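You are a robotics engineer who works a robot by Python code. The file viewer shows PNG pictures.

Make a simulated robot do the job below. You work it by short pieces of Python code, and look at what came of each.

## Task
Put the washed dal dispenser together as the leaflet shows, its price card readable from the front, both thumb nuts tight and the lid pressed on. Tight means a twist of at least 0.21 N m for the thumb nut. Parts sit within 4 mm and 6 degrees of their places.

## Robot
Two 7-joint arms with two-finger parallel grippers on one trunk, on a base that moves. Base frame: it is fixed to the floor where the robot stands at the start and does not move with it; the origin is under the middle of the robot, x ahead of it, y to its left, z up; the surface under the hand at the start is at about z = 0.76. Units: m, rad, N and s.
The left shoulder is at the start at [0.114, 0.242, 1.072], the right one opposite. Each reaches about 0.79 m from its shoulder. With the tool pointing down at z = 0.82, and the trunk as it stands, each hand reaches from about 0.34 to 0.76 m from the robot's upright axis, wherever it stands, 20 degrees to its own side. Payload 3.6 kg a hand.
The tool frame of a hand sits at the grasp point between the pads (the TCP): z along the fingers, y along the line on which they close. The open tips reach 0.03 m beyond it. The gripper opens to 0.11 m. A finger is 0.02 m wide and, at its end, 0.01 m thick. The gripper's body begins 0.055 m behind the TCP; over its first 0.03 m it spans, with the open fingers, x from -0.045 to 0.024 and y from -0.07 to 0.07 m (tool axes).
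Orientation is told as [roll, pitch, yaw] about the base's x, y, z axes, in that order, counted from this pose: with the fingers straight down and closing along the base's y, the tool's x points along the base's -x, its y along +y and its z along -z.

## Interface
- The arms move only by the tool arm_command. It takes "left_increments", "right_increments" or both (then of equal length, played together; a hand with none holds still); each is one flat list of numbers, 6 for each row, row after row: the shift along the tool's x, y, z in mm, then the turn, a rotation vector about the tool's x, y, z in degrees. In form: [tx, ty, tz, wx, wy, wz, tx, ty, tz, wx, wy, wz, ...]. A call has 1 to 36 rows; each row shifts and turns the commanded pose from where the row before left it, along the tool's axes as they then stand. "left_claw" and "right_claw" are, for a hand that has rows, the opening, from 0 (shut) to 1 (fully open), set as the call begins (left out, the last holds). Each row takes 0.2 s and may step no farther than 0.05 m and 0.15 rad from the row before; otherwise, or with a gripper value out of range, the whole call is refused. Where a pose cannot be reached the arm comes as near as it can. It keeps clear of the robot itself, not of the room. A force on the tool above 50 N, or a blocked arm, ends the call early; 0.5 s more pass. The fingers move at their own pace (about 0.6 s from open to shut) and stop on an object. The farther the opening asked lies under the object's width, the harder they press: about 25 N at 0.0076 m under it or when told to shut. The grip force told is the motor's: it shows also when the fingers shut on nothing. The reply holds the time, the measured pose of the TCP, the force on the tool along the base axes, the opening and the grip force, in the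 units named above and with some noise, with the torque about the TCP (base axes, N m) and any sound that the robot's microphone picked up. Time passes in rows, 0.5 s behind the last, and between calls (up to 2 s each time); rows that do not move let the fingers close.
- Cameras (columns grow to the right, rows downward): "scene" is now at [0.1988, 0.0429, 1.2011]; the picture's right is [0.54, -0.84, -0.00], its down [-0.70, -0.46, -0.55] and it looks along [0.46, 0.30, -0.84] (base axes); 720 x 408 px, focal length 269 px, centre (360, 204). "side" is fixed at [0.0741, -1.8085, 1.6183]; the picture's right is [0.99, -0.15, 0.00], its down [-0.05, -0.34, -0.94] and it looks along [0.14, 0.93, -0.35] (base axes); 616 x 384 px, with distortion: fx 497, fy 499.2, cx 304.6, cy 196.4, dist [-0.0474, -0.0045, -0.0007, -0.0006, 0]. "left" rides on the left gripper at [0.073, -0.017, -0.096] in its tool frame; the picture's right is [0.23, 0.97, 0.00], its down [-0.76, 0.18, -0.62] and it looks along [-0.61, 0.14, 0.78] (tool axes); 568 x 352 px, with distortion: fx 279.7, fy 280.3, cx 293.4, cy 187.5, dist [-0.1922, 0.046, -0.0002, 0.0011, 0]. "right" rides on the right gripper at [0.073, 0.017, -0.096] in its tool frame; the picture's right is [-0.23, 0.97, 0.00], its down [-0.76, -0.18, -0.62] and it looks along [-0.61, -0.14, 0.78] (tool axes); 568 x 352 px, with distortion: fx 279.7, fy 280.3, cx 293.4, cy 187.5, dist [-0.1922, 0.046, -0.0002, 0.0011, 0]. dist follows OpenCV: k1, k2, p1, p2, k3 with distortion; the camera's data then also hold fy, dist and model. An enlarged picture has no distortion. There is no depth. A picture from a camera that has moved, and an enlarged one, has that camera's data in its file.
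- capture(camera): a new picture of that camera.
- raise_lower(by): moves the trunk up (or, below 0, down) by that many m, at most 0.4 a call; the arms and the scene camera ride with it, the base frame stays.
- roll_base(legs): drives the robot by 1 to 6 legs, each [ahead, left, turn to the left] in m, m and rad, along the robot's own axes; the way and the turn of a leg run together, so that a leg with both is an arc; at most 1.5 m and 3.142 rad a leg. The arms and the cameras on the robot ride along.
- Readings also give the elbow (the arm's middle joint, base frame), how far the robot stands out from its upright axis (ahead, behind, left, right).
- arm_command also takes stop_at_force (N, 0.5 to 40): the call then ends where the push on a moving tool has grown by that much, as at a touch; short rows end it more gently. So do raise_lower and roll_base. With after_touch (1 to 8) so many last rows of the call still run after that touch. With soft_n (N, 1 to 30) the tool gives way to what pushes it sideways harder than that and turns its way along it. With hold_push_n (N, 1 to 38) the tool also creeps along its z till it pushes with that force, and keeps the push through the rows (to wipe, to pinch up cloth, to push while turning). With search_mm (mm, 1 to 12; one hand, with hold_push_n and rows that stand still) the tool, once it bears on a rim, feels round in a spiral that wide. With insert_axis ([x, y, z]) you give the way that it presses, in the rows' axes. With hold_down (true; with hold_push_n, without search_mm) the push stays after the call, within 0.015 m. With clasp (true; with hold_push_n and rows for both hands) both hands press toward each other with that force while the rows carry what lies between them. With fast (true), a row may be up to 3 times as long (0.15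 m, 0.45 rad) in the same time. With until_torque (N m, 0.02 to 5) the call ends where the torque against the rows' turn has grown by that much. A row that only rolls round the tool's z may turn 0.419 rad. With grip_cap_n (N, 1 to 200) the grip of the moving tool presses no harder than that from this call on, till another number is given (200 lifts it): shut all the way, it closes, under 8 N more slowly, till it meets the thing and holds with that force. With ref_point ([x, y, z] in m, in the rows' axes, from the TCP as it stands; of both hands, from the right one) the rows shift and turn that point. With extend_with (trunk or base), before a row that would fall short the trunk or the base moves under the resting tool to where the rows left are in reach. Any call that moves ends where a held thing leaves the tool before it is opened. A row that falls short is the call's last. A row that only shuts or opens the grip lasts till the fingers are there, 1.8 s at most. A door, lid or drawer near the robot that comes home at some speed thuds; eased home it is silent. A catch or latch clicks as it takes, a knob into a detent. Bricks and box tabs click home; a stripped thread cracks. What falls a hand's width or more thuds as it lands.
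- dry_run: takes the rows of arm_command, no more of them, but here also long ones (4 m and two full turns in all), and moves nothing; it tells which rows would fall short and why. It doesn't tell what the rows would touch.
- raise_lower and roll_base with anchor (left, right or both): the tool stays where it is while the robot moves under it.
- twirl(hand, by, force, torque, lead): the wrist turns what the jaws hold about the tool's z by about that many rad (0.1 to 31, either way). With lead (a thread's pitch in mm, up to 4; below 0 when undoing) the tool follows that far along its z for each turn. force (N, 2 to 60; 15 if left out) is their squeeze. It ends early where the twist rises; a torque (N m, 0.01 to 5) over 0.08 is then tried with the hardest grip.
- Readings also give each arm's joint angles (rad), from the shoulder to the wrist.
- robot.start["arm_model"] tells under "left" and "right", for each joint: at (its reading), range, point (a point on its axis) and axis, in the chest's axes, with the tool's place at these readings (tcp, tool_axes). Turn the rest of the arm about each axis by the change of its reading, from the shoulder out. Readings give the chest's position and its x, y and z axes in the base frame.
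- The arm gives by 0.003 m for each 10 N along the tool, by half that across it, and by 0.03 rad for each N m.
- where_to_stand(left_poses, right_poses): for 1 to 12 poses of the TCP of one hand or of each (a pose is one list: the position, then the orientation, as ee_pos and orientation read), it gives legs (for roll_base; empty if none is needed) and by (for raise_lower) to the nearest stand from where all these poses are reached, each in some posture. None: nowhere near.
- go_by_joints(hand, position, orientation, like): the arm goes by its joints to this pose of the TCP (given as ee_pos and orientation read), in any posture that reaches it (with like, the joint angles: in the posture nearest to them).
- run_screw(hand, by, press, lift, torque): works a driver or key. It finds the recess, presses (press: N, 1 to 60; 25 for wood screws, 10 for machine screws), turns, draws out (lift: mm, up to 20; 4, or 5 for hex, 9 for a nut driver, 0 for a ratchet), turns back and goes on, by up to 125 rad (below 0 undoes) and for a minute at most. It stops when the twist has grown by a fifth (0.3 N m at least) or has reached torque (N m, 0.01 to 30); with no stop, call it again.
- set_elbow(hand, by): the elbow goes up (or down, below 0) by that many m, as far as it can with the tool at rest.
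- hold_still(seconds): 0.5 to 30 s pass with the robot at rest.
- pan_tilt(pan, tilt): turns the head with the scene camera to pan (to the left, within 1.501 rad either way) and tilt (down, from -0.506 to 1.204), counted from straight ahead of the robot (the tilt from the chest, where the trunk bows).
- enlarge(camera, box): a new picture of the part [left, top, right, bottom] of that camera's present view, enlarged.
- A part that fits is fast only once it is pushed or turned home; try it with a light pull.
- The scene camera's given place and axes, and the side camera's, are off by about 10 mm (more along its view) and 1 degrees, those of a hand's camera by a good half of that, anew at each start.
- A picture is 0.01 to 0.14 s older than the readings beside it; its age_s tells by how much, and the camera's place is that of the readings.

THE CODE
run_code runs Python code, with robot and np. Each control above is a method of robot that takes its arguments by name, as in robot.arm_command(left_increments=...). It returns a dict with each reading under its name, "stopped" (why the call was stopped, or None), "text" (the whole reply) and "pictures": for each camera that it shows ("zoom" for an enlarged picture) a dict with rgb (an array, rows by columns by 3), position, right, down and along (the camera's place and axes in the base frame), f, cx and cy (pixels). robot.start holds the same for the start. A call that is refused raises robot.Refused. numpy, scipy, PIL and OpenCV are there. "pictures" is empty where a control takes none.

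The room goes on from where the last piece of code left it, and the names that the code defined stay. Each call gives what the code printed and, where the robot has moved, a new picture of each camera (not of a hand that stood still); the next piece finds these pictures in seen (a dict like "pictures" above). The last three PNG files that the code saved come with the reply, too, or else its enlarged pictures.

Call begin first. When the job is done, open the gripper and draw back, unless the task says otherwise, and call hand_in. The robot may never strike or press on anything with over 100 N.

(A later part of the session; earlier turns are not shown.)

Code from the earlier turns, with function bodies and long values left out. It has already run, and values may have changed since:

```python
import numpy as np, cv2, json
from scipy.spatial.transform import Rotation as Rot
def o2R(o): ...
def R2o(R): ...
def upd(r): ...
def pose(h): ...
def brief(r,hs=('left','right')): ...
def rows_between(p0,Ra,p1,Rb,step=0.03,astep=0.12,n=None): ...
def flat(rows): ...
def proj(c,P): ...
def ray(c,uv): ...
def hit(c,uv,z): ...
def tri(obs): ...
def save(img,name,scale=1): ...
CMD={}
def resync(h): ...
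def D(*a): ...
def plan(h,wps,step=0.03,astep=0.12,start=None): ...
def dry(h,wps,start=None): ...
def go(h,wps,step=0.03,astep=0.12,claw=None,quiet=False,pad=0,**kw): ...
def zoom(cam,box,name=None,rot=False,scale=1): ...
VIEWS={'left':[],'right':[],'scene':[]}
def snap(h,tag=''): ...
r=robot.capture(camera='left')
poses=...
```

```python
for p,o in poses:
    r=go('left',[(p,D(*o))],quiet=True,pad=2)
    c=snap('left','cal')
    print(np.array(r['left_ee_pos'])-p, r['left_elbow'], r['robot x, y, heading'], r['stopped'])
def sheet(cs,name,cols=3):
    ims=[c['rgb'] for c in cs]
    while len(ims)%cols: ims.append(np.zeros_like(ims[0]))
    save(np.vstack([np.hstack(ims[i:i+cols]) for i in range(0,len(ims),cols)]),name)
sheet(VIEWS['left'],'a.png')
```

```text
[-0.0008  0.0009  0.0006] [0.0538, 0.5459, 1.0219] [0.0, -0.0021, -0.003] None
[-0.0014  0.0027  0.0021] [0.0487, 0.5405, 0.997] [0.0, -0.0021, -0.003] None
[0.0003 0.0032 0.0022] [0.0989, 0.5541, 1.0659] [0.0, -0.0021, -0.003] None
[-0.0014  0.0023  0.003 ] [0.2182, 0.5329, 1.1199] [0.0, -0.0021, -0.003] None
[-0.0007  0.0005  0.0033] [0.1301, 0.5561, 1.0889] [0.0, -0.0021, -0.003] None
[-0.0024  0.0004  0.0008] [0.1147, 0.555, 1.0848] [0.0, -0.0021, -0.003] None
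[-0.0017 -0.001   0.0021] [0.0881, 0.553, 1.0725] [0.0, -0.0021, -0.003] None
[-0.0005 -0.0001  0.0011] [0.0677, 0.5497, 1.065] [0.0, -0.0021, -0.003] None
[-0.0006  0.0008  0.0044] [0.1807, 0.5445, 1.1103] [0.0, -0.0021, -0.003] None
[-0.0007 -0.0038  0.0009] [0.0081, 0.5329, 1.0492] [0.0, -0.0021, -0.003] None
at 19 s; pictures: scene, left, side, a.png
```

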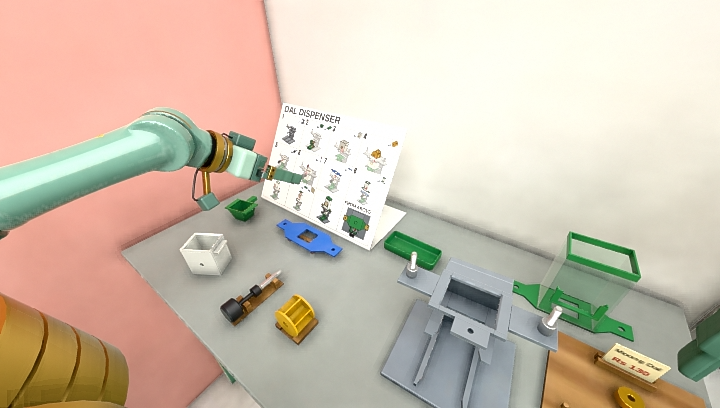

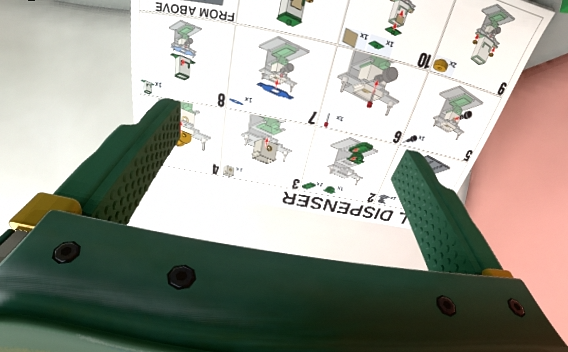

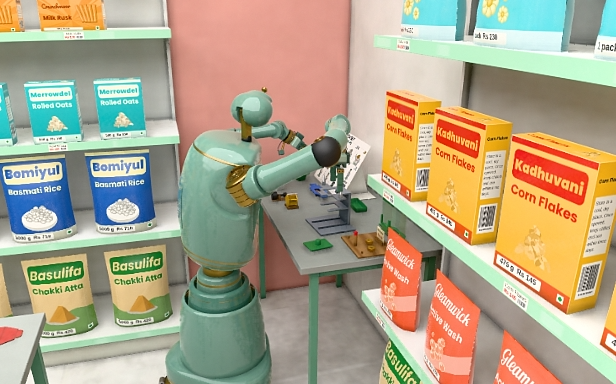

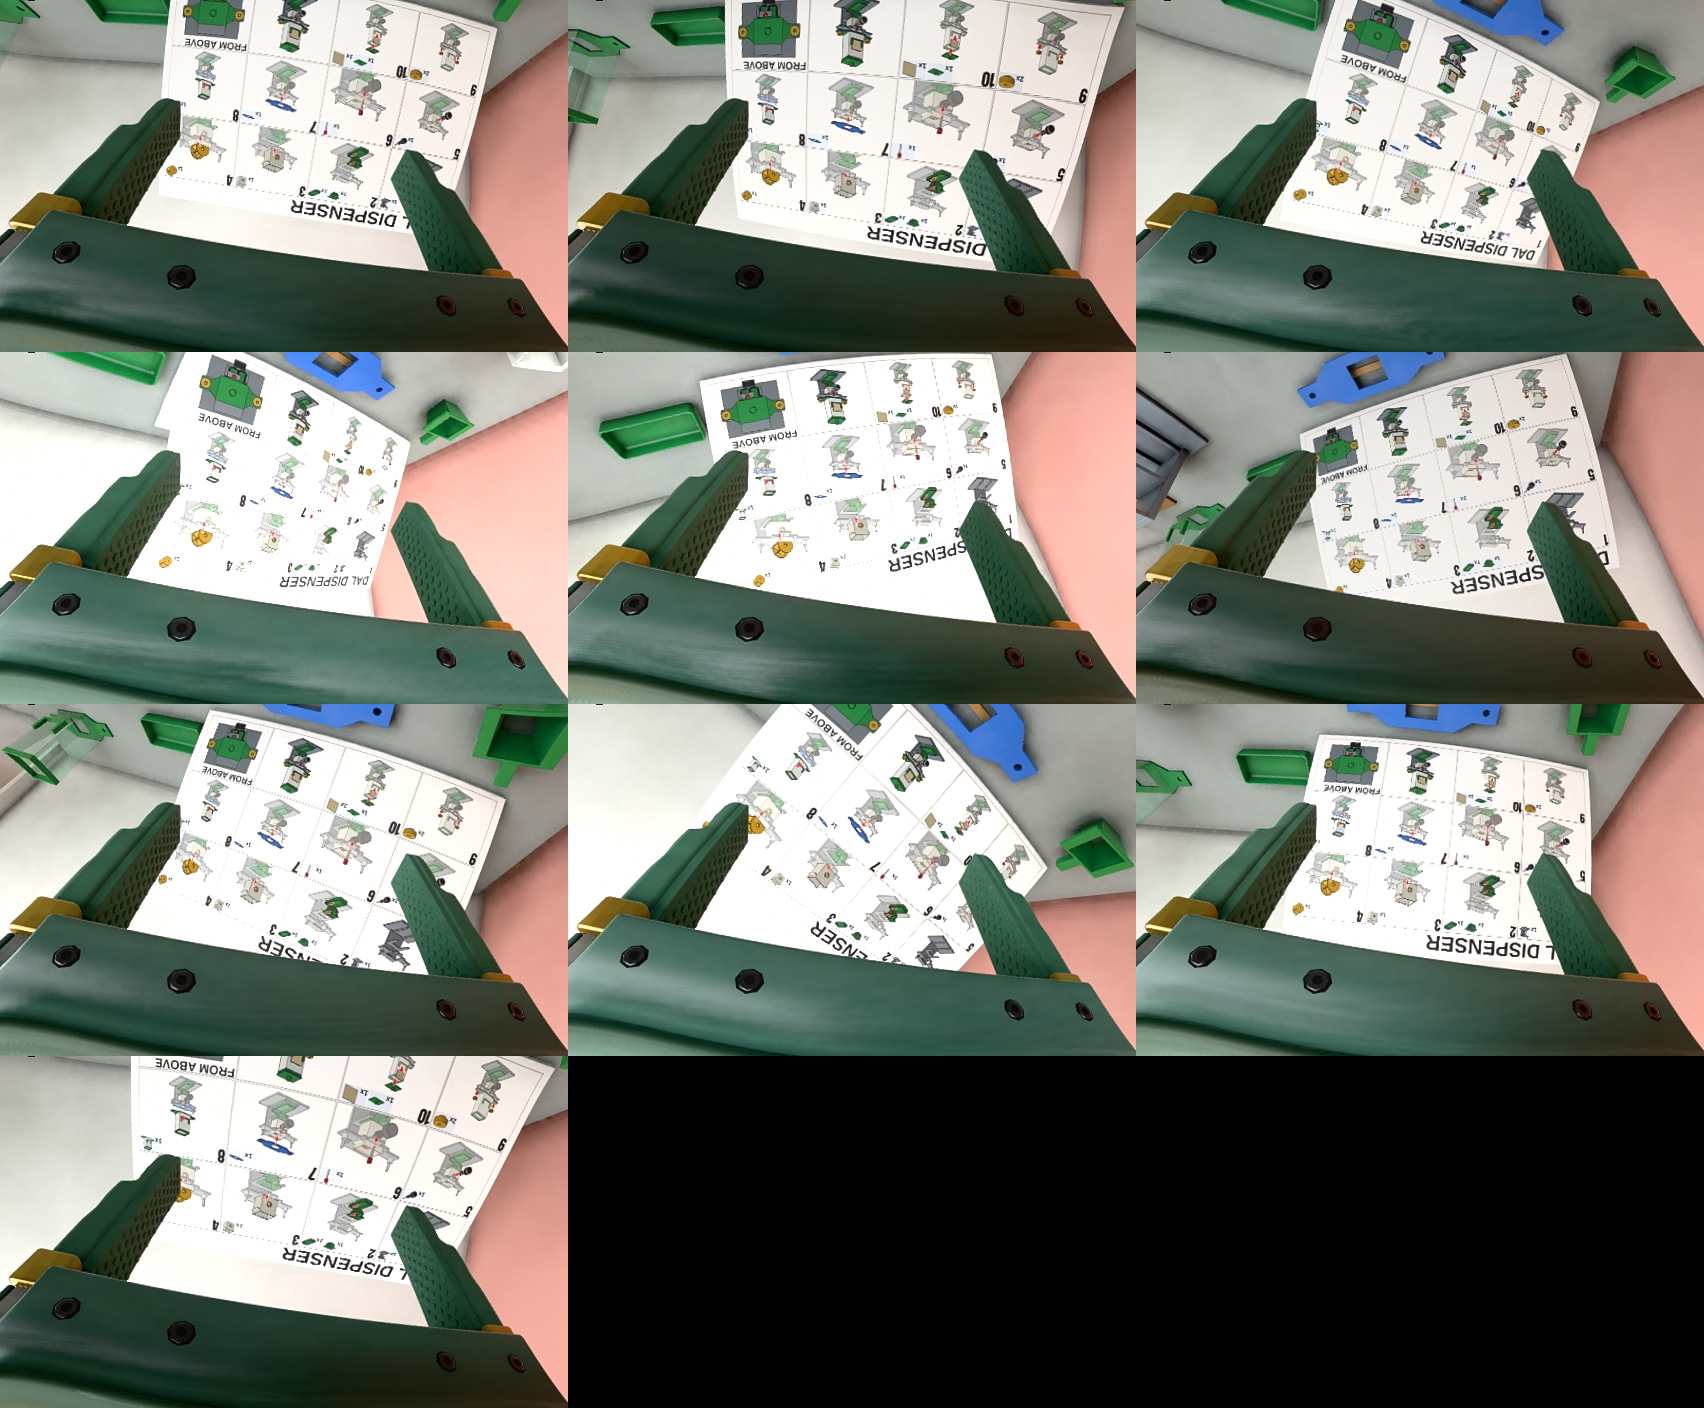

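```python
from scipy.optimize import least_squares
def camR(c): 
    M=np.stack([c['right'],c['down'],c['along']],1); U,_,Vt=np.linalg.svd(M); return U@Vt
def undist(c,pts):
    K=np.array([[c['f'],0,c['cx']],[0,c.get('fy',c['f']),c['cy']],[0,0,1]])
    d=np.array(c.get('dist',np.zeros(5)),float)
    return cv2.undistortPointsIter(np.array(pts,float).reshape(-1,1,2),K,d,None,None,(3,50,1e-9)).reshape(-1,2)
maskL=np.zeros((352,568),np.uint8)
cv2.fillPoly(maskL,[np.array([(0,0),(568,0),(568,270),(505,262),(470,200),(415,143),(385,165),(420,262),(130,222),(186,150),(186,95),(150,95),(0,195)])],255)
sift=cv2.SIFT_create(contrastThreshold=0.02)
def feats(c,mask):
    g=cv2.cvtColor(np.asarray(c['rgb']).astype(np.uint8),cv2.COLOR_RGB2GRAY)
    g=cv2.resize(g,None,fx=2,fy=2,interpolation=cv2.INTER_CUBIC); m=None if mask is None else cv2.resize(mask,None,fx=2,fy=2,interpolation=cv2.INTER_NEAREST)
    k,d=sift.detectAndCompute(g,m)
    pts=(np.array([q.pt for q in k])-0.25+0.5)/2-0.5
    return undist(c,pts),d
def pairs(cs,masks):
    F=[feats(c,m) for c,m in zip(cs,masks)]; out=[]
    bf=cv2.BFMatcher()
    for i in range(len(cs)):
        for j in range(i+1,len(cs)):
            m=[a for a,b in bf.knnMatch(F[i][1],F[j][1],k=2) if a.distance<0.75*b.distance]
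            if len(m)<15: continue
            A=F[i][0][[a.queryIdx for a in m]];B=F[j][0][[a.trainIdx for a in m]]
            H,inl=cv2.findHomography(A,B,cv2.RANSAC,0.8/280)
            if H is None or inl.sum()<15: continue
            inl=inl.ravel()>0; out.append((i,j,A[inl],B[inl]))
    return out
csL=VIEWS['left'][:10]
PL=pairs(csL,[maskL]*10); print(len(PL),[len(p[2]) for p in PL])
def solve(cs,P,pl0,sp=0.0004,sa=0.001):
    n=len(cs); Rs=[camR(c) for c in cs]
    def res(x):
        dt,dr,pl=x[:3],x[3:6],x[6:9]; e=x[9:].reshape(n,6)
        C=[cs[i]['position']+Rs[i]@dt+e[i,:3]*sp for i in range(n)]
        Q=[Rot.from_rotvec(e[i,3:]*sa).as_matrix()@Rs[i]@Rot.from_rotvec(dr).as_matrix() for i in range(n)]
        out=[]
        for i,j,A,B in P:
            d=np.c_[A,np.ones(len(A))]@Q[i].T
            X=C[i]+d*((1-pl@C[i])/(d@pl))[:,None]
            Y=(X-C[j])@Q[j]; out.append(((Y[:,:2]/Y[:,2:]-B)*280/0.6).ravel())
        return np.concatenate(out+[e.ravel(),dt/0.006,dr/0.01])
    x0=np.r_[np.zeros(6),pl0,np.zeros(6*n)]
    s=least_squares(res,x0,x_scale='jac',loss='soft_l1',f_scale=2)
    cov=np.linalg.inv(s.jac.T@s.jac)
    print('dt mm',s.x[:3]*1000,'+-',np.sqrt(np.diag(cov))[:3]*1000);print('dr deg',np.degrees(s.x[3:6]),'+-',np.degrees(np.sqrt(np.diag(cov))[3:6]))
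    print('plane n',s.x[6:9]/np.linalg.norm(s.x[6:9]),1/np.linalg.norm(s.x[6:9]),'rms px',np.sqrt(np.mean(s.fun[:-6*n-6]**2))*0.6)
    print(np.round(s.x[9:].reshape(n,6),1))
    return s.x
nn=np.array([0.93,0.13,-0.35]); xL=solve(csL,PL,nn/(nn@[0.56,0.6,0.76]))
```

```text
45 [491, 407, 154, 287, 333, 406, 369, 343, 432, 364, 123, 310, 342, 388, 337, 322, 521, 276, 352, 230, 327, 403, 256, 278, 192, 67, 117, 161, 97, 76, 255, 258, 365, 232, 212, 321, 242, 291, 202, 313, 288, 278, 275, 305, 219]
dt mm [-0.4548  3.8945  4.775 ] +- [0.5525 0.5375 1.7643]
dr deg [-0.2532  0.0998 -0.0315] +- [0.0569 0.0699 0.0625]
plane n [ 0.8596  0.1074 -0.4995] 0.1537161202941062 rms px 0.2642361111651481
[[-1.9  0.7  0.6  0.7  0.6  0.2]
 [ 2.1  0.1  0.7 -0.1  0.5 -0.6]
 [ 0.3 -3.9 -0.6  0.5  0.6 -0.8]
 [ 0.8  1.4  1.9  0.5 -0.3  0.9]
 [-0.7 -0.8  0.1  1.3  0.3 -0.2]
 [-0.6  1.1 -1.7  1.   0.   0.6]
 [ 0.8  0.1  0.3 -1.1  0.1 -0. ]
 [ 0.5 -0.4 -2.   0.5  1.6 -0.7]
 [ 0.1  0.8 -0.1 -2.3 -2.7  3.1]
 [-1.4 -0.9  0.5 -0.6 -1.4 -2.3]]
at 19 s; pictures: none, as the robot has not moved
```

```python
for i in range(6):
    r=upd(robot.hold_still(seconds=0.5)); c=robot.capture(camera='left')['pictures']['left']
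    p,R=pose('left')
    print(r['time_s'],np.array(r['left_ee_pos']),np.degrees(r['left_orientation']),c['position'],c['along'],R.T@(c['position']-p), r['right_ee_pos'],r['chest position'])
print(CMD['left'][0])
```

```text
19.8 [0.4494 0.5463 0.9806] [  0.1146 -54.8321   4.8701] [0.3331 0.5214 0.9761] [0.9725 0.228  0.0471] [ 0.0716 -0.0147 -0.0939] [0.4517, -0.1, 1.0442] [0.0943, -0.001, 1.0774]
20.3 [0.4494 0.5463 0.9806] [  0.1146 -54.8321   4.8701] [0.3332 0.5213 0.9761] [0.9725 0.2279 0.047 ] [ 0.0716 -0.0149 -0.0938] [0.4518, -0.1001, 1.0441] [0.0943, -0.001, 1.0774]
20.8 [0.4495 0.5463 0.9806] [  0.1146 -54.8321   4.8701] [0.3332 0.5213 0.9761] [0.9725 0.2279 0.047 ] [ 0.0716 -0.0148 -0.0939] [0.4518, -0.1001, 1.0441] [0.0943, -0.001, 1.0774]
21.4 [0.4494 0.5463 0.9806] [  0.1146 -54.8321   4.8701] [0.3332 0.5213 0.9761] [0.9725 0.2279 0.047 ] [ 0.0716 -0.0149 -0.0938] [0.4518, -0.1001, 1.0441] [0.0943, -0.001, 1.0774]
21.9 [0.4494 0.5463 0.9806] [  0.1146 -54.8321   4.8701] [0.3332 0.5213 0.9761] [0.9725 0.2279 0.0471] [ 0.0716 -0.0149 -0.0938] [0.4518, -0.1001, 1.0441] [0.0943, -0.001, 1.0774]
22.4 [0.4494 0.5463 0.9806] [  0.1146 -54.8321   4.8701] [0.3332 0.5213 0.9761] [0.9725 0.2279 0.047 ] [ 0.0716 -0.0149 -0.0938] [0.4518, -0.1001, 1.0441] [0.0943, -0.001, 1.0774]
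[0.45 0.55 0.98]
at 22 s; pictures: scene, side
```

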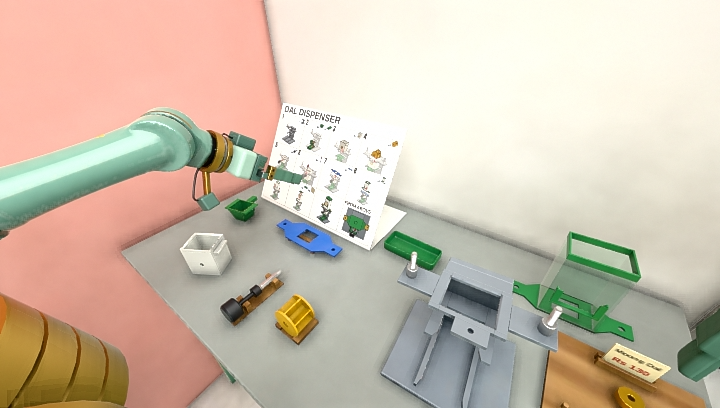

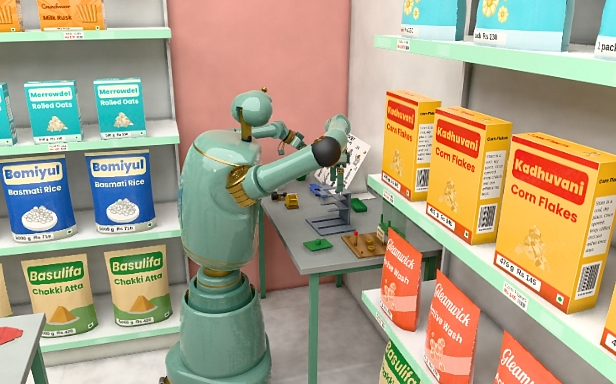

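```python
for c,(pp,o) in zip(csL,poses):
    p,R=c['tool']; Rc=camR(c)
    rel=R.T@Rc
    if c is csL[0]: rel0=rel
    Rcmd=D(*o)
    print(R.T@(c['position']-p)*1000, np.degrees(Rot.from_matrix(rel@rel0.T).as_rotvec()),'| vs cmd',Rcmd.T@(c['position']-pp)*1000,np.degrees(Rot.from_matrix(Rcmd.T@Rc@rel0.T).as_rotvec()))
print(rel0)
for h in ('left','right'):
    c=robot.start['pictures'][h]; R=o2R(robot.start[h+'_orientation']); print(R.T@(c['position']-robot.start[h+'_ee_pos'])*1000); print(R.T@camR(c))
```

```text
[ 71.8378 -16.0732 -94.8006] [0. 0. 0.] | vs cmd [ 72.3116 -15.5    -95.531 ] [-0.1311 -0.1643 -0.0878]
[ 72.981  -15.4118 -95.2712] [-0.0549 -0.1483 -0.0664] | vs cmd [ 73.1722 -12.9881 -97.7795] [-0.1264 -0.3549  0.033 ]
[ 71.7481 -15.1534 -95.5764] [ 0.0177 -0.2637 -0.0671] | vs cmd [ 69.2438 -12.0561 -96.7056] [-0.0447 -0.1573  0.1712]
[ 73.9637 -17.055  -94.8521] [ 0.0752 -0.114   0.0027] | vs cmd [ 72.4218 -13.7549 -96.754 ] [ 0.0747 -0.0702  0.0306]
[ 72.0547 -15.9401 -95.8174] [ 0.0715 -0.0444 -0.0791] | vs cmd [ 71.7793 -14.4183 -98.318 ] [-0.0785 -0.2891 -0.0521]
[ 72.1809 -16.0743 -96.3397] [-0.0643 -0.0015 -0.0158] | vs cmd [ 74.5841 -16.2939 -97.6512] [ 0.0367 -0.2862 -0.0294]
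[ 72.8597 -15.6376 -95.8644] [-0.0447 -0.1882  0.0158] | vs cmd [ 73.0038 -17.3324 -98.3882] [ 0.0164  0.01   -0.0424]
[ 72.0405 -16.9084 -96.3839] [ 0.0601 -0.1059 -0.0967] | vs cmd [ 72.4727 -16.8783 -97.1593] [ 0.2737 -0.4674 -0.1386]
[ 73.391  -17.3811 -94.6759] [-0.0093 -0.0727 -0.0951] | vs cmd [ 72.5549 -16.2    -99.3643] [0.007  0.1448 0.1818]
[ 71.6108 -14.703  -93.9285] [-0.0835 -0.1179 -0.0798] | vs cmd [ 71.3187 -18.3936 -95.4029] [-0.1698 -0.0078  0.061 ]
[[ 0.2264 -0.7626 -0.6059]
 [ 0.974   0.1773  0.1408]
 [ 0.0001 -0.6221  0.783 ]]
[ 73.4309 -15.4501 -96.8846]
[[ 0.2256 -0.7613 -0.6079]
 [ 0.9742  0.1762  0.1409]
 [-0.0002 -0.624   0.7814]]
[ 73.5769  18.4781 -95.445 ]
[[-0.2287 -0.7617 -0.6062]
 [ 0.9735 -0.1796 -0.1416]
 [-0.001  -0.6225  0.7826]]
at 22 s; pictures: none, as the robot has not moved
```

```python
NOM={}
def ortho(M):
    U,_,Vt=np.linalg.svd(M); return U@Vt
NOM['left']=(np.array([0.073,-0.017,-0.096]),ortho(np.mean([c['tool'][1].T@camR(c) for c in csL],0)))
def withpose(c,p,Rc):
    d=dict(c); d['position']=p; d['right'],d['down'],d['along']=Rc.T; return d
def fromtool(c,h,tool): 
    p,R=tool; return withpose(c,p+R@NOM[h][0],R@NOM[h][1])
pl0=xL[6:9]
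print('reading'); x1=solve([fromtool(c,'left',c['tool']) for c in csL],PL,pl0,0.001,0.002)
print('cmd'); x2=solve([fromtool(c,'left',(np.array(pp),D(*o))) for c,(pp,o) in zip(csL,poses)],PL,pl0,0.001,0.002)
print('cam'); x3=solve(csL,PL,pl0,0.001,0.002)
```

```text
reading
dt mm [0.3907 2.9838 7.5796] +- [1.0834 1.1249 3.4368]
dr deg [-0.164   0.0344 -0.1035] +- [0.1065 0.1225 0.1069]
plane n [ 0.8591  0.1057 -0.5009] 0.15050214325400305 rms px 0.26414085812836274
[[-0.   0.2  0.   0.4  1.2 -0.2]
 [ 0.3  0.4  0.  -0.2 -0.1  0.3]
 [ 0.2 -0.2  0.6  0.6 -0.7 -0.3]
 [-0.1 -0.1 -0.2  0.1  0.5 -0.3]
 [-0.1 -0.6  0.5  0.   0.5 -0.2]
 [-0.1 -0.1 -0.3  1.   0.  -0. ]
 [ 0.1  0.5  0.1 -0.2 -0.5 -0. ]
 [-0.2 -0.2  0.5 -0.3  1.1 -0.1]
 [-0.4 -0.8 -1.5 -1.2 -1.1  1.6]
 [ 0.3  0.9  0.1 -0.4 -0.7 -0.2]]
cmd
dt mm [0.9218 2.0314 1.3955] +- [1.2471 1.2157 3.5553]
dr deg [-0.2107 -0.0209  0.1162] +- [0.1095 0.1348 0.1113]
plane n [ 0.8588  0.106  -0.5012] 0.15327433867894816 rms px 0.2641690861949071
[[ 0.1  0.4 -0.9  0.4  0.5  1.2]
 [ 0.1  2.8 -0.2  0.1 -1.1  0.1]
 [ 1.1  2.1  0.6  1.6  0.7 -1.3]
 [-1.1  0.6  0.3 -0.1  0.4 -0.1]
 [ 0.2 -1.7  1.3  1.1 -1.3 -0.2]
 [-1.8 -0.3 -1.4 -0.6 -0.8  0.2]
 [-0.5  0.   0.6 -1.   2.1 -0.1]
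 [ 0.1 -0.2 -1.3 -0.9 -2.2  0.6]
 [ 0.6 -0.6  1.3 -0.6  1.1  0.1]
 [ 0.8 -2.9 -0.3  0.4  0.8 -0.7]]
cam
dt mm [-0.4068  3.794   4.0848] +- [1.0946 1.1297 3.3579]
dr deg [-0.2508  0.1    -0.0404] +- [0.1047 0.1197 0.1073]
plane n [ 0.8595  0.1074 -0.4996] 0.15338040685577645 rms px 0.26413462499350826
[[-0.7  0.4  0.3  0.3  0.3  0.1]
 [ 0.9  0.   0.4 -0.1  0.4 -0.3]
 [ 0.1 -1.6 -0.2  0.3  0.3 -0.3]
 [ 0.3  0.6  0.9  0.2  0.1  0.5]
 [-0.2 -0.4  0.   0.7  0.2 -0.1]
 [-0.4  0.4 -0.9  0.5 -0.2  0.2]
 [ 0.4  0.2  0.1 -0.6  0.1 -0.1]
 [ 0.2 -0.  -0.8  0.3  0.9 -0.3]
 [ 0.   0.4 -0.2 -1.2 -1.5  1.5]
 [-0.5 -0.2  0.3 -0.3 -0.7 -1.2]]
at 22 s; pictures: none, as the robot has not moved
```

```python
CAL={'left':(x1[:3].copy(),x1[3:6].copy())}
c=robot.start['pictures']['right']; R=o2R(robot.start['right_orientation'])
# nominal mounts by mirror symmetry
M=np.diag([1,-1,1.]); NOM['right']=(np.array([0.073,0.017,-0.096]),M@NOM['left'][1]@np.diag([-1,1,1.]))
print(NOM)
CAL['right']=(np.zeros(3),np.zeros(3))
def fix(c,h,tool=None):
    p,R=tool if tool is not None else c['tool']
    dt,dr=CAL[h]; Rc=R@NOM[h][1]
    d=withpose(c,p+R@NOM[h][0]+Rc@dt,Rc@Rot.from_rotvec(dr).as_matrix()); d['tool']=(p,R); d['hand']=h; return d
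def draw(c,pts=(),lines=(),scale=2,rot=False,col=(255,0,255)):
    im=cv2.resize(np.asarray(c['rgb']).astype(np.uint8),None,fx=scale,fy=scale,interpolation=cv2.INTER_CUBIC)
    f=lambda P:(proj(c,P)+0.5)*scale-0.5
    for P in pts:
        u=f(P)[0]; cv2.drawMarker(im,(int(round(u[0])),int(round(u[1]))),col,cv2.MARKER_CROSS,9,1)
    for L in lines:
        L=np.array(L); Q=np.concatenate([np.linspace(L[i],L[i+1],8) for i in range(len(L)-1)])
        if ((Q-c['position'])@c['along']).min()<0.01: continue
        cv2.polylines(im,[(f(Q)*16).astype(np.int32)],False,col,1,cv2.LINE_AA,4)
    return im[::-1,::-1] if rot else im
I=(np.zeros(3),np.eye(3))
def fingerlines(w):
    L=[]
    for s in (-1,1):
        L.append([(0.01,s*w/2,-0.02),(0.01,s*w/2,0.03),(-0.01,s*w/2,0.03),(-0.01,s*w/2,-0.02)])
    return L
za=zoom('left',[120,80,215,140]); zb=zoom('left',[365,135,460,195])
save(draw(fix(za,'left',I),lines=fingerlines(0.1097)),'a.png'); save(draw(fix(zb,'left',I),lines=fingerlines(0.1097)),'b.png')
```

```text
{'left': (array([ 0.073, -0.017, -0.096]), array([[ 0.2272, -0.7613, -0.6072],
       [ 0.9738,  0.1779,  0.1414],
       [ 0.0004, -0.6235,  0.7818]])), 'right': (array([ 0.073,  0.017, -0.096]), array([[-0.2272, -0.7613, -0.6072],
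       [ 0.9738, -0.1779, -0.1414],
       [-0.0004, -0.6235,  0.7818]]))}
at 22 s; pictures: a.png, b.png
```

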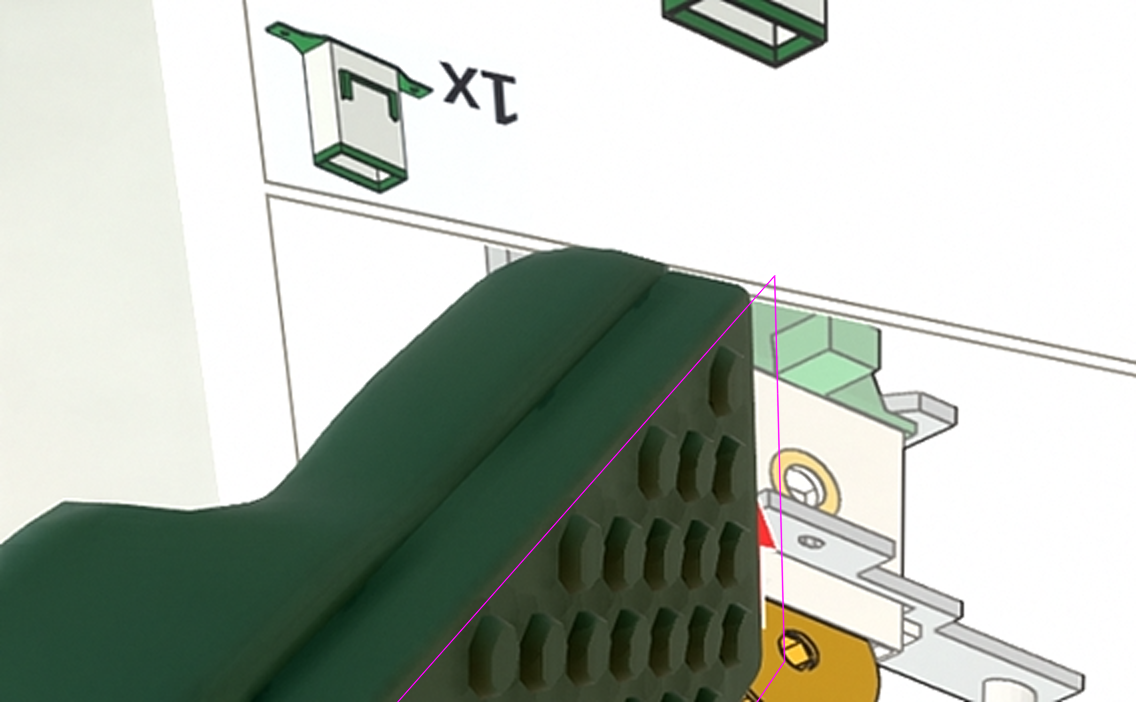

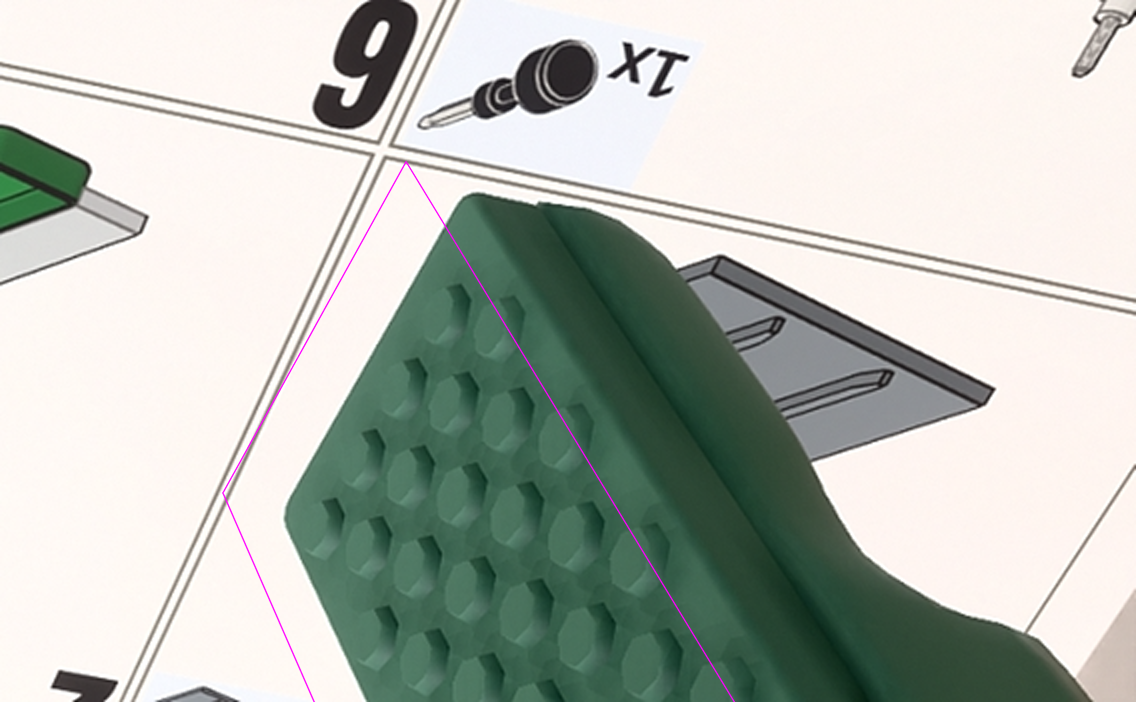

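```python
def claw(h,v,n=3,**kw):
    r=upd(robot.arm_command(**{h+'_increments':[0.]*6*n,h+'_claw':v},**kw)); return r
FO={'left':[],'right':[]}
def cpt(c,uv,scale=2): return ((uv[0]+0.5)/scale-0.5,(uv[1]+0.5)/scale-0.5)
FO['left']+=[(za,cpt(za,(750,291)),(1,-1),0.1097),(za,cpt(za,(763,688)),(-1,-1),0.1097),(zb,cpt(zb,(467,190)),(1,1),0.1097),(zb,cpt(zb,(283,513)),(-1,1),0.1097)]
r=claw('left',0.25); w1=r['left_grip_width']; zc=zoom('left',[245,105,350,185]); save(draw(fix(zc,'left',I),lines=fingerlines(w1)),'a.png')
r=claw('left',0.0); w2=r['left_grip_width']; zd=zoom('left',[245,105,350,185]); save(draw(fix(zd,'left',I),lines=fingerlines(w2)),'b.png')
print(w1,w2)
r=claw('left',1.0)
```

```text
0.0276 0.0
at 26 s; pictures: scene, side, a.png, b.png
```

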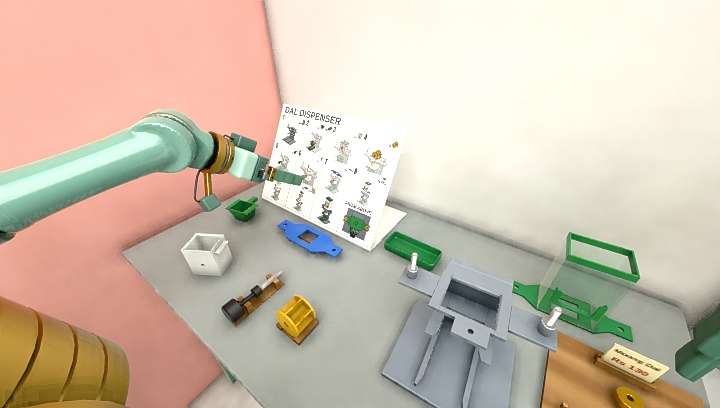

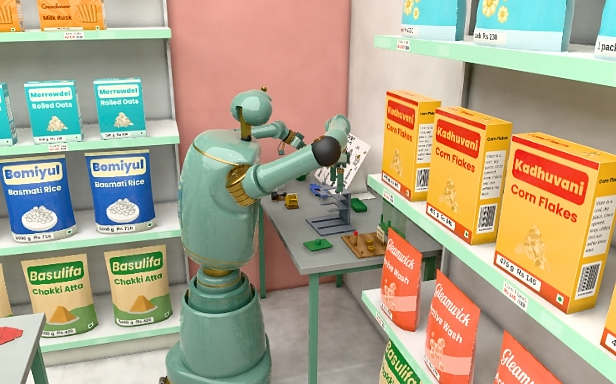

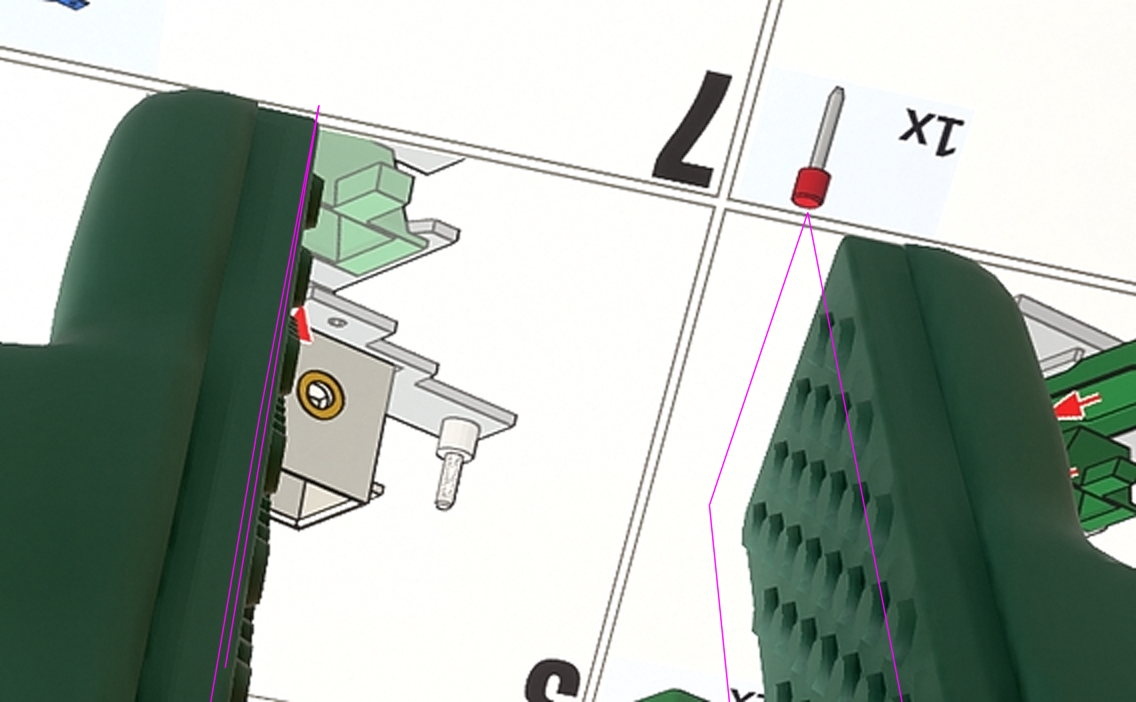

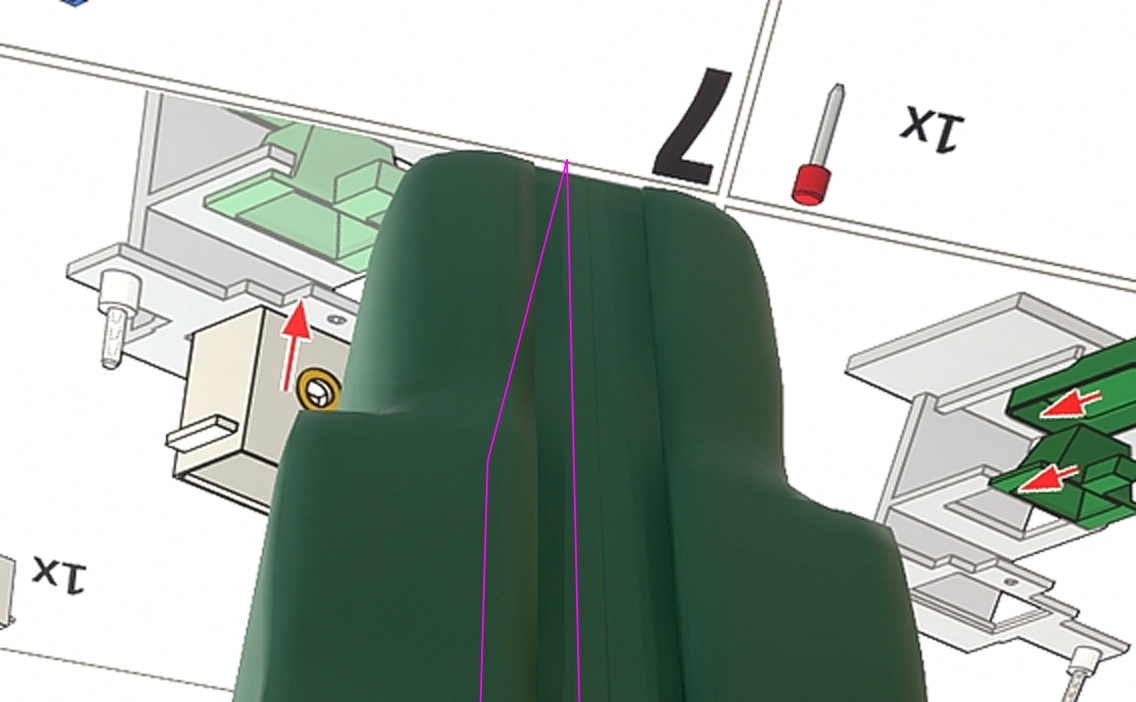

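```python
# (cam, uv, kind, side, width)
FO['left']=[(za,cpt(za,(750,291)),'near',-1,0.1097),(za,cpt(za,(763,688)),'far',-1,0.1097),(zb,cpt(zb,(467,190)),'near',1,0.1097),(zb,cpt(zb,(283,513)),'far',1,0.1097),
 (zc,cpt(zc,(319,120)),'near',-1,w1),(zc,cpt(zc,(846,234)),'near',1,w1),(zc,cpt(zc,(742,529)),'far',1,w1),
 (za,cpt(za,(667,267)),'seam',-1,0.1097),(zb,cpt(zb,(540,204)),'seam',1,0.1097),(zc,cpt(zc,(258,102)),'seam',-1,w1),(zc,cpt(zc,(905,245)),'seam',1,w1),(zd,cpt(zd,(533,164)),'seam',-1,0),(zd,cpt(zd,(642,187)),'seam',1,0)]
def fing_res(h,dt,dr,g):
    # g: half width, z tip, pad offset, seam x, seam z, seam t
    C=NOM[h][0]+NOM[h][1]@dt; Q=NOM[h][1]@Rot.from_rotvec(dr).as_matrix(); out=[]
    for c,uv,k,s,w in FO[h]:
        P={'near':(g[0],s*(w/2+g[2]),g[1]),'far':(-g[0],s*(w/2+g[2]),g[1]),'seam':(g[3],s*(w/2+g[5]),g[4])}[k]
        Y=(np.array(P)-C)@Q; a=undist(c,[uv])[0]
        out+=list((Y[:2]/Y[2]-a)*Y[2]/(0.00015 if w>0 else 0.0003))
    return np.array(out)
G0=np.array([0.01,0.03,0.0005,0.01,0.03,0.003]); GS=np.array([0.001,0.0006,0.001,0.002,0.002,0.002])
def solve2(h,cs,P,pl0,sp=0.0005,sa=0.0014,G0=G0,GS=GS,sub=4):
    n=len(cs); Rs=[camR(c) for c in cs]
    def res(x):
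        dt,dr,pl,g=x[:3],x[3:6],x[6:9],x[9:15]; e=x[15:].reshape(n,6)
        C=[cs[i]['position']+Rs[i]@dt+e[i,:3]*sp for i in range(n)]
        Q=[Rot.from_rotvec(e[i,3:]*sa).as_matrix()@Rs[i]@Rot.from_rotvec(dr).as_matrix() for i in range(n)]
        out=[]
        for i,j,A,B in P:
            A=A[::sub];B=B[::sub]
            d=np.c_[A,np.ones(len(A))]@Q[i].T
            X=C[i]+d*((1-pl@C[i])/(d@pl))[:,None]
            Y=(X-C[j])@Q[j]; out.append(((Y[:,:2]/Y[:,2:]-B)*280/0.5).ravel())
        return np.concatenate(out+[e.ravel(),dt/0.006,dr/0.01,(g-G0)/GS,fing_res(h,dt,dr,g)])
    x0=np.r_[np.zeros(6),pl0,G0,np.zeros(6*n)]
    s=least_squares(res,x0,x_scale='jac',loss='soft_l1',f_scale=2)
    cov=np.linalg.inv(s.jac.T@s.jac); x=s.x
    print('dt mm',x[:3]*1000,'+-',np.sqrt(np.diag(cov))[:3]*1000);print('dr deg',np.degrees(x[3:6]),'+-',np.degrees(np.sqrt(np.diag(cov))[3:6]))
    print('g',x[9:15]*1000); print('fing res',np.round(fing_res(h,x[:3],x[3:6],x[9:15]),1))
    print('plane n',x[6:9]/np.linalg.norm(x[6:9]),1/np.linalg.norm(x[6:9]))
    print(np.round(x[15:].reshape(n,6),1)); return x
xl=solve2('left',[fromtool(c,'left',c['tool']) for c in csL],PL,pl0)
CAL['left']=(xl[:3].copy(),xl[3:6].copy())
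```

```text
dt mm [-0.6689  1.6788 10.3907] +- [0.2213 0.4142 0.5604]
dr deg [-0.197   0.0377 -0.018 ] +- [0.0781 0.0824 0.0558]
g [ 9.8549 29.3136  0.6702 10.4295 28.4748  3.7742]
fing res [-0.2 -0.4 -0.3 -3.1  0.4  0.  -1.3  2.9 -0.1  0.1 -0.7  0.1  0.  -0.6  0.5  0.4  0.6 -0.5  0.9  0.9 -0.5 -0.4 -2.4 -0.6  2.7  0.6]
plane n [ 0.8589  0.1061 -0.501 ] 0.1506677721445067
[[-0.2  0.4 -0.3  0.5  1.6 -0.2]
 [ 0.4  1.   0.5 -0.4  0.   0.5]
 [ 0.1 -0.1  1.2  0.8 -1.3 -0.2]
 [-0.5 -0.2 -0.6  0.2  0.2 -0.2]
 [-0.1 -1.5  1.5 -0.1  0.6 -0.2]
 [ 1.3 -0.6 -0.4  1.4 -0.1  0.2]
 [ 0.8  1.  -0.1 -0.2 -0.7  0.2]
 [-1.5 -0.3  0.1 -0.5  1.3 -0.1]
 [ 0.3 -1.3 -2.4 -2.1 -1.1  2.3]
 [-0.7  1.5  0.1 -0.7 -0.9 -0.3]]
at 26 s; pictures: none, as the robot has not moved
```

```python
def shot(h,tag='',box=None):
    """calibrated picture"""
    if box is None: c=dict(robot.capture(camera=h)['pictures'][h])
    else: c=dict(zoom(h,box))
    c=fix(c,h,pose(h)); c['tag']=tag; return c
def shotat(h,P,size,tag=''):
    """enlarged picture round world point P, about size metres wide"""
    c=shot(h); u=proj(c,P)[0]; d=(np.array(P)-c['position'])@c['along']
    hw=max(47,size/2/d*280); hh=hw*352/568
    x0=np.clip(u[0]-hw,0,568-2*hw) if hw<284 else 0; y0=np.clip(u[1]-hh,0,352-2*hh) if hh<176 else 0
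    return shot(h,tag,[x0,y0,min(568,x0+2*hw),min(352,y0+2*hh)])
def lookpose(P,R,d): return (np.array(P)-d*R[:,2],R)
V={}
def show(c,name,pts=(),lines=(),scale=2): 
    save(draw(c,pts,lines,scale,rot=True),name)
def px(c,uv,scale=2):
    """pixel in a shown (turned, scaled) picture -> pixel of the picture"""
    H,W=c['rgb'].shape[:2]
    return ((W*scale-1-uv[0]+0.5)/scale-0.5,(H*scale-1-uv[1]+0.5)/scale-0.5)
def T(*obs): 
    P,e=tri([(c,px(c,uv)) for c,uv in obs]); return P,e
def Hz(c,uv,z): return hit(c,px(c,uv),z)
wp=[lookpose([0.43,0.745,0.79],D(0,0,10),0.14)]
dry('left',[([0.42,0.58,1.0],D(0,-10,0))]+wp)
```

```text
every row is in reach
at 26 s; pictures: scene, side
```

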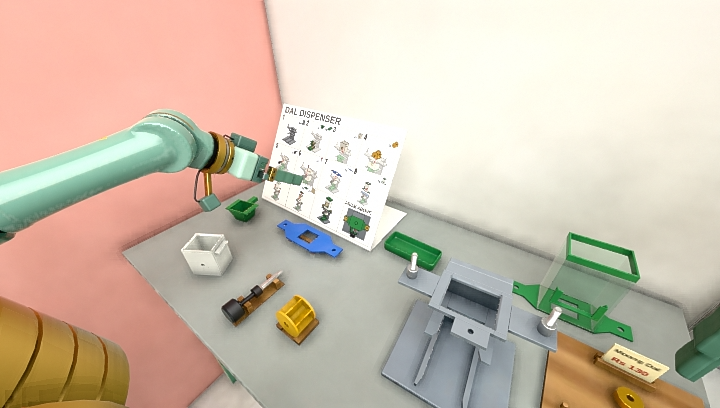

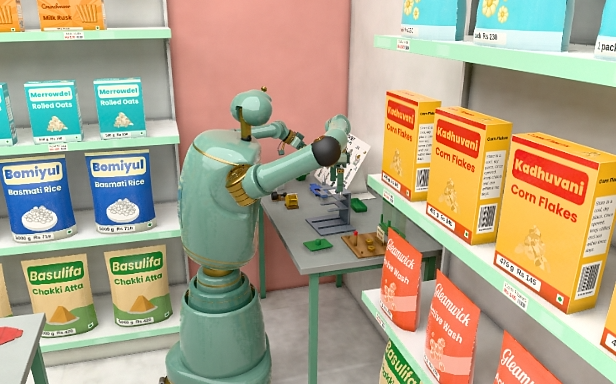

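```python
r=go('left',[([0.42,0.58,1.0],D(0,-10,0)),([0.37,0.66,0.96],D(0,5,0))],pad=3); print(r['left_elbow'])
V['c1']=shotat('left',[0.43,0.745,0.785],0.14); show(V['c1'],'a.png')
V['h1']=shotat('left',[0.28,0.61,0.80],0.16); show(V['h1'],'b.png')
V['w1']=shot('left'); show(V['w1'],'c.png')
```

```text
left pos [0.3701 0.663  0.9597] ori [ 0.   5.1 -0.1] F [-0.4, 0.2, 0.3] T [-0.04, 0.02, 0.01] w 0.1099 g 0.0
   left joints allow a turn about the tool's z of: [3.665, -2.269] t= 28.8
   err [ 0.1  3.  -0.3] 0.15
[0.1234, 0.5539, 1.083]
at 29 s; pictures: scene, left, side, a.png, b.png, c.png
```

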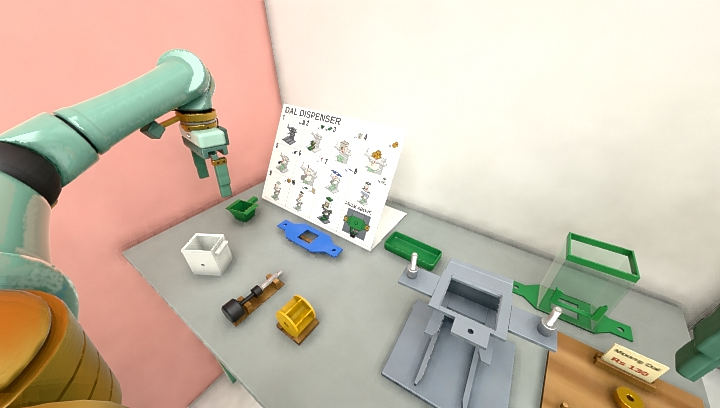

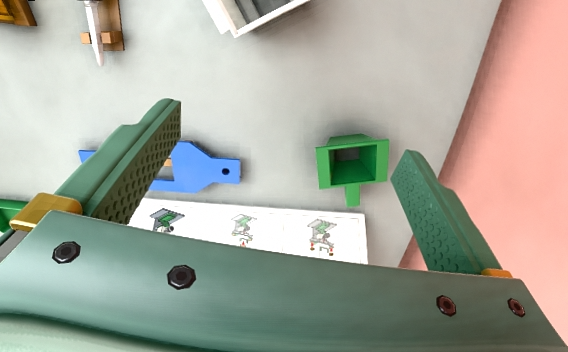

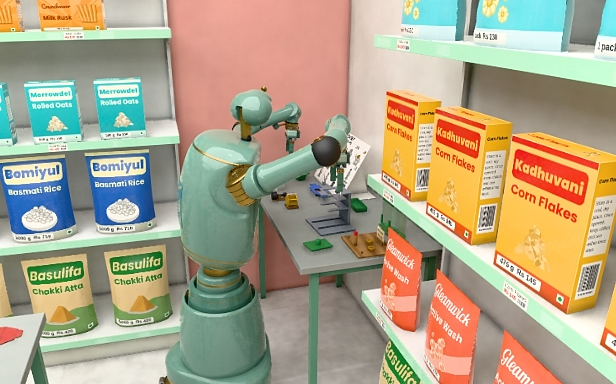

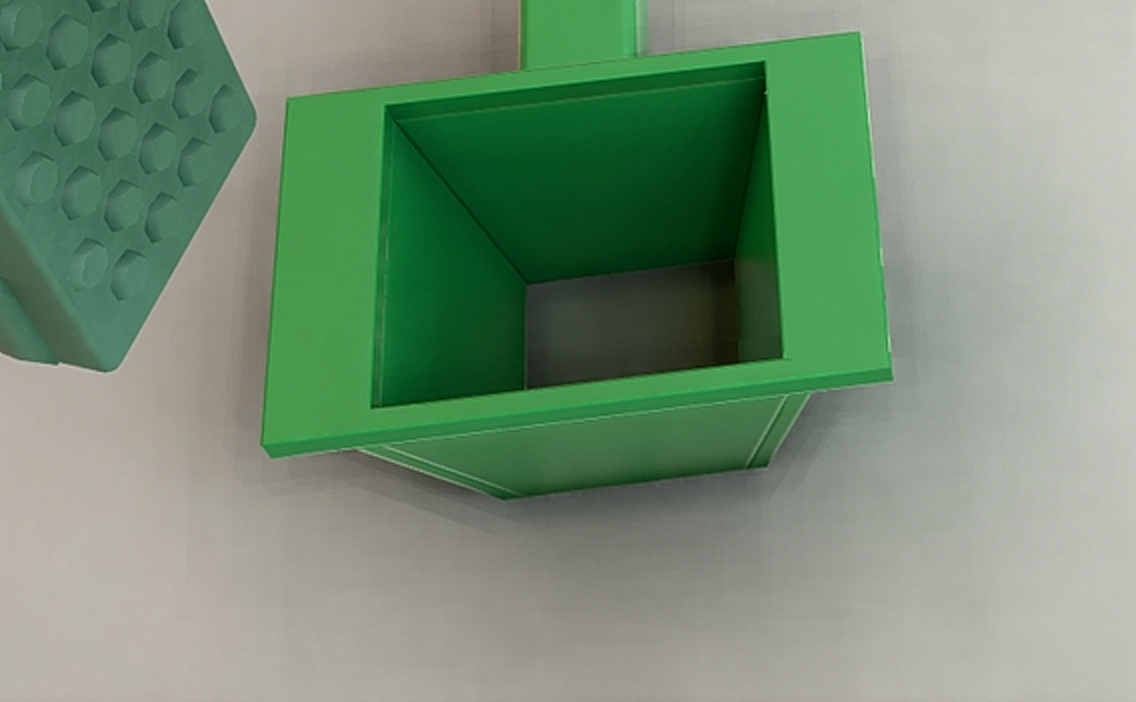

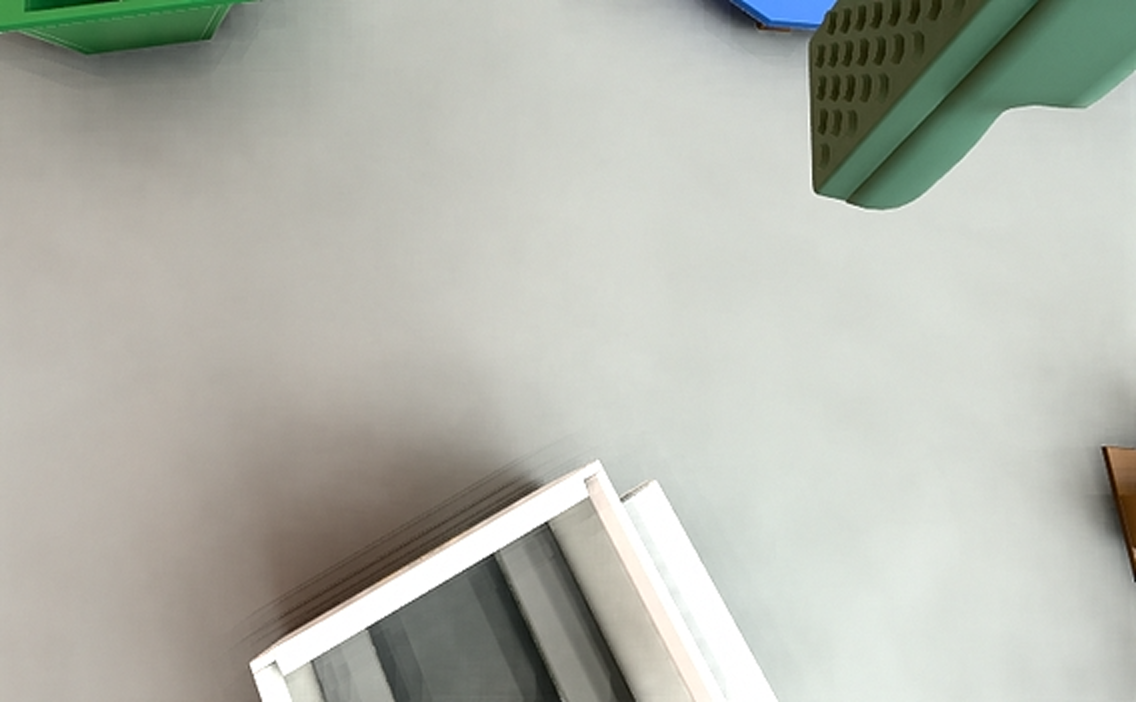

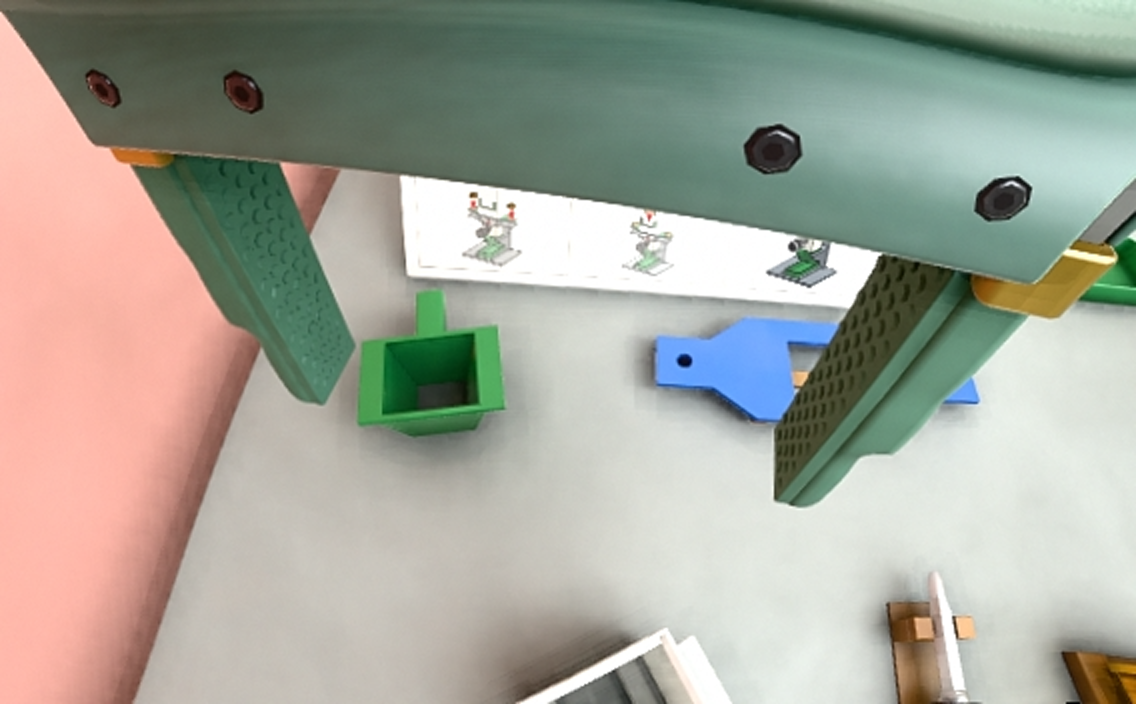

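```python
r=go('left',[([0.27,0.61,0.96],D(0,5,0))],pad=3)
V['h2']=shotat('left',[0.28,0.60,0.81],0.17); show(V['h2'],'a.png')
r=go('left',[([0.45,0.62,0.92],D(35,0,0))],pad=3); print(r['left_elbow'])
V['c2']=shotat('left',[0.45,0.735,0.785],0.16); show(V['c2'],'b.png')
```

```text
left pos [0.2684 0.6131 0.9604] ori [0. 5. 0.] F [0.6, 0.3, 0.0] T [0.02, -0.02, -0.02] w 0.1099 g 0.0
   left joints allow a turn about the tool's z of: [4.014, -3.316] t= 30.3
   err [-1.6  3.1  0.4] 0.04
left pos [0.4496 0.6206 0.9232] ori [35.1 -0.2  0. ] F [0.4, -0.6, 0.8] T [0.03, 0.03, 0.0] w 0.1099 g 0.0
   left joints allow a turn about the tool's z of: [3.84, -2.094] t= 32.4
   err [-0.4  0.6  3.2] 0.21
[0.1632, 0.5534, 1.0765]
at 32 s; pictures: scene, left, side, a.png, b.png
```

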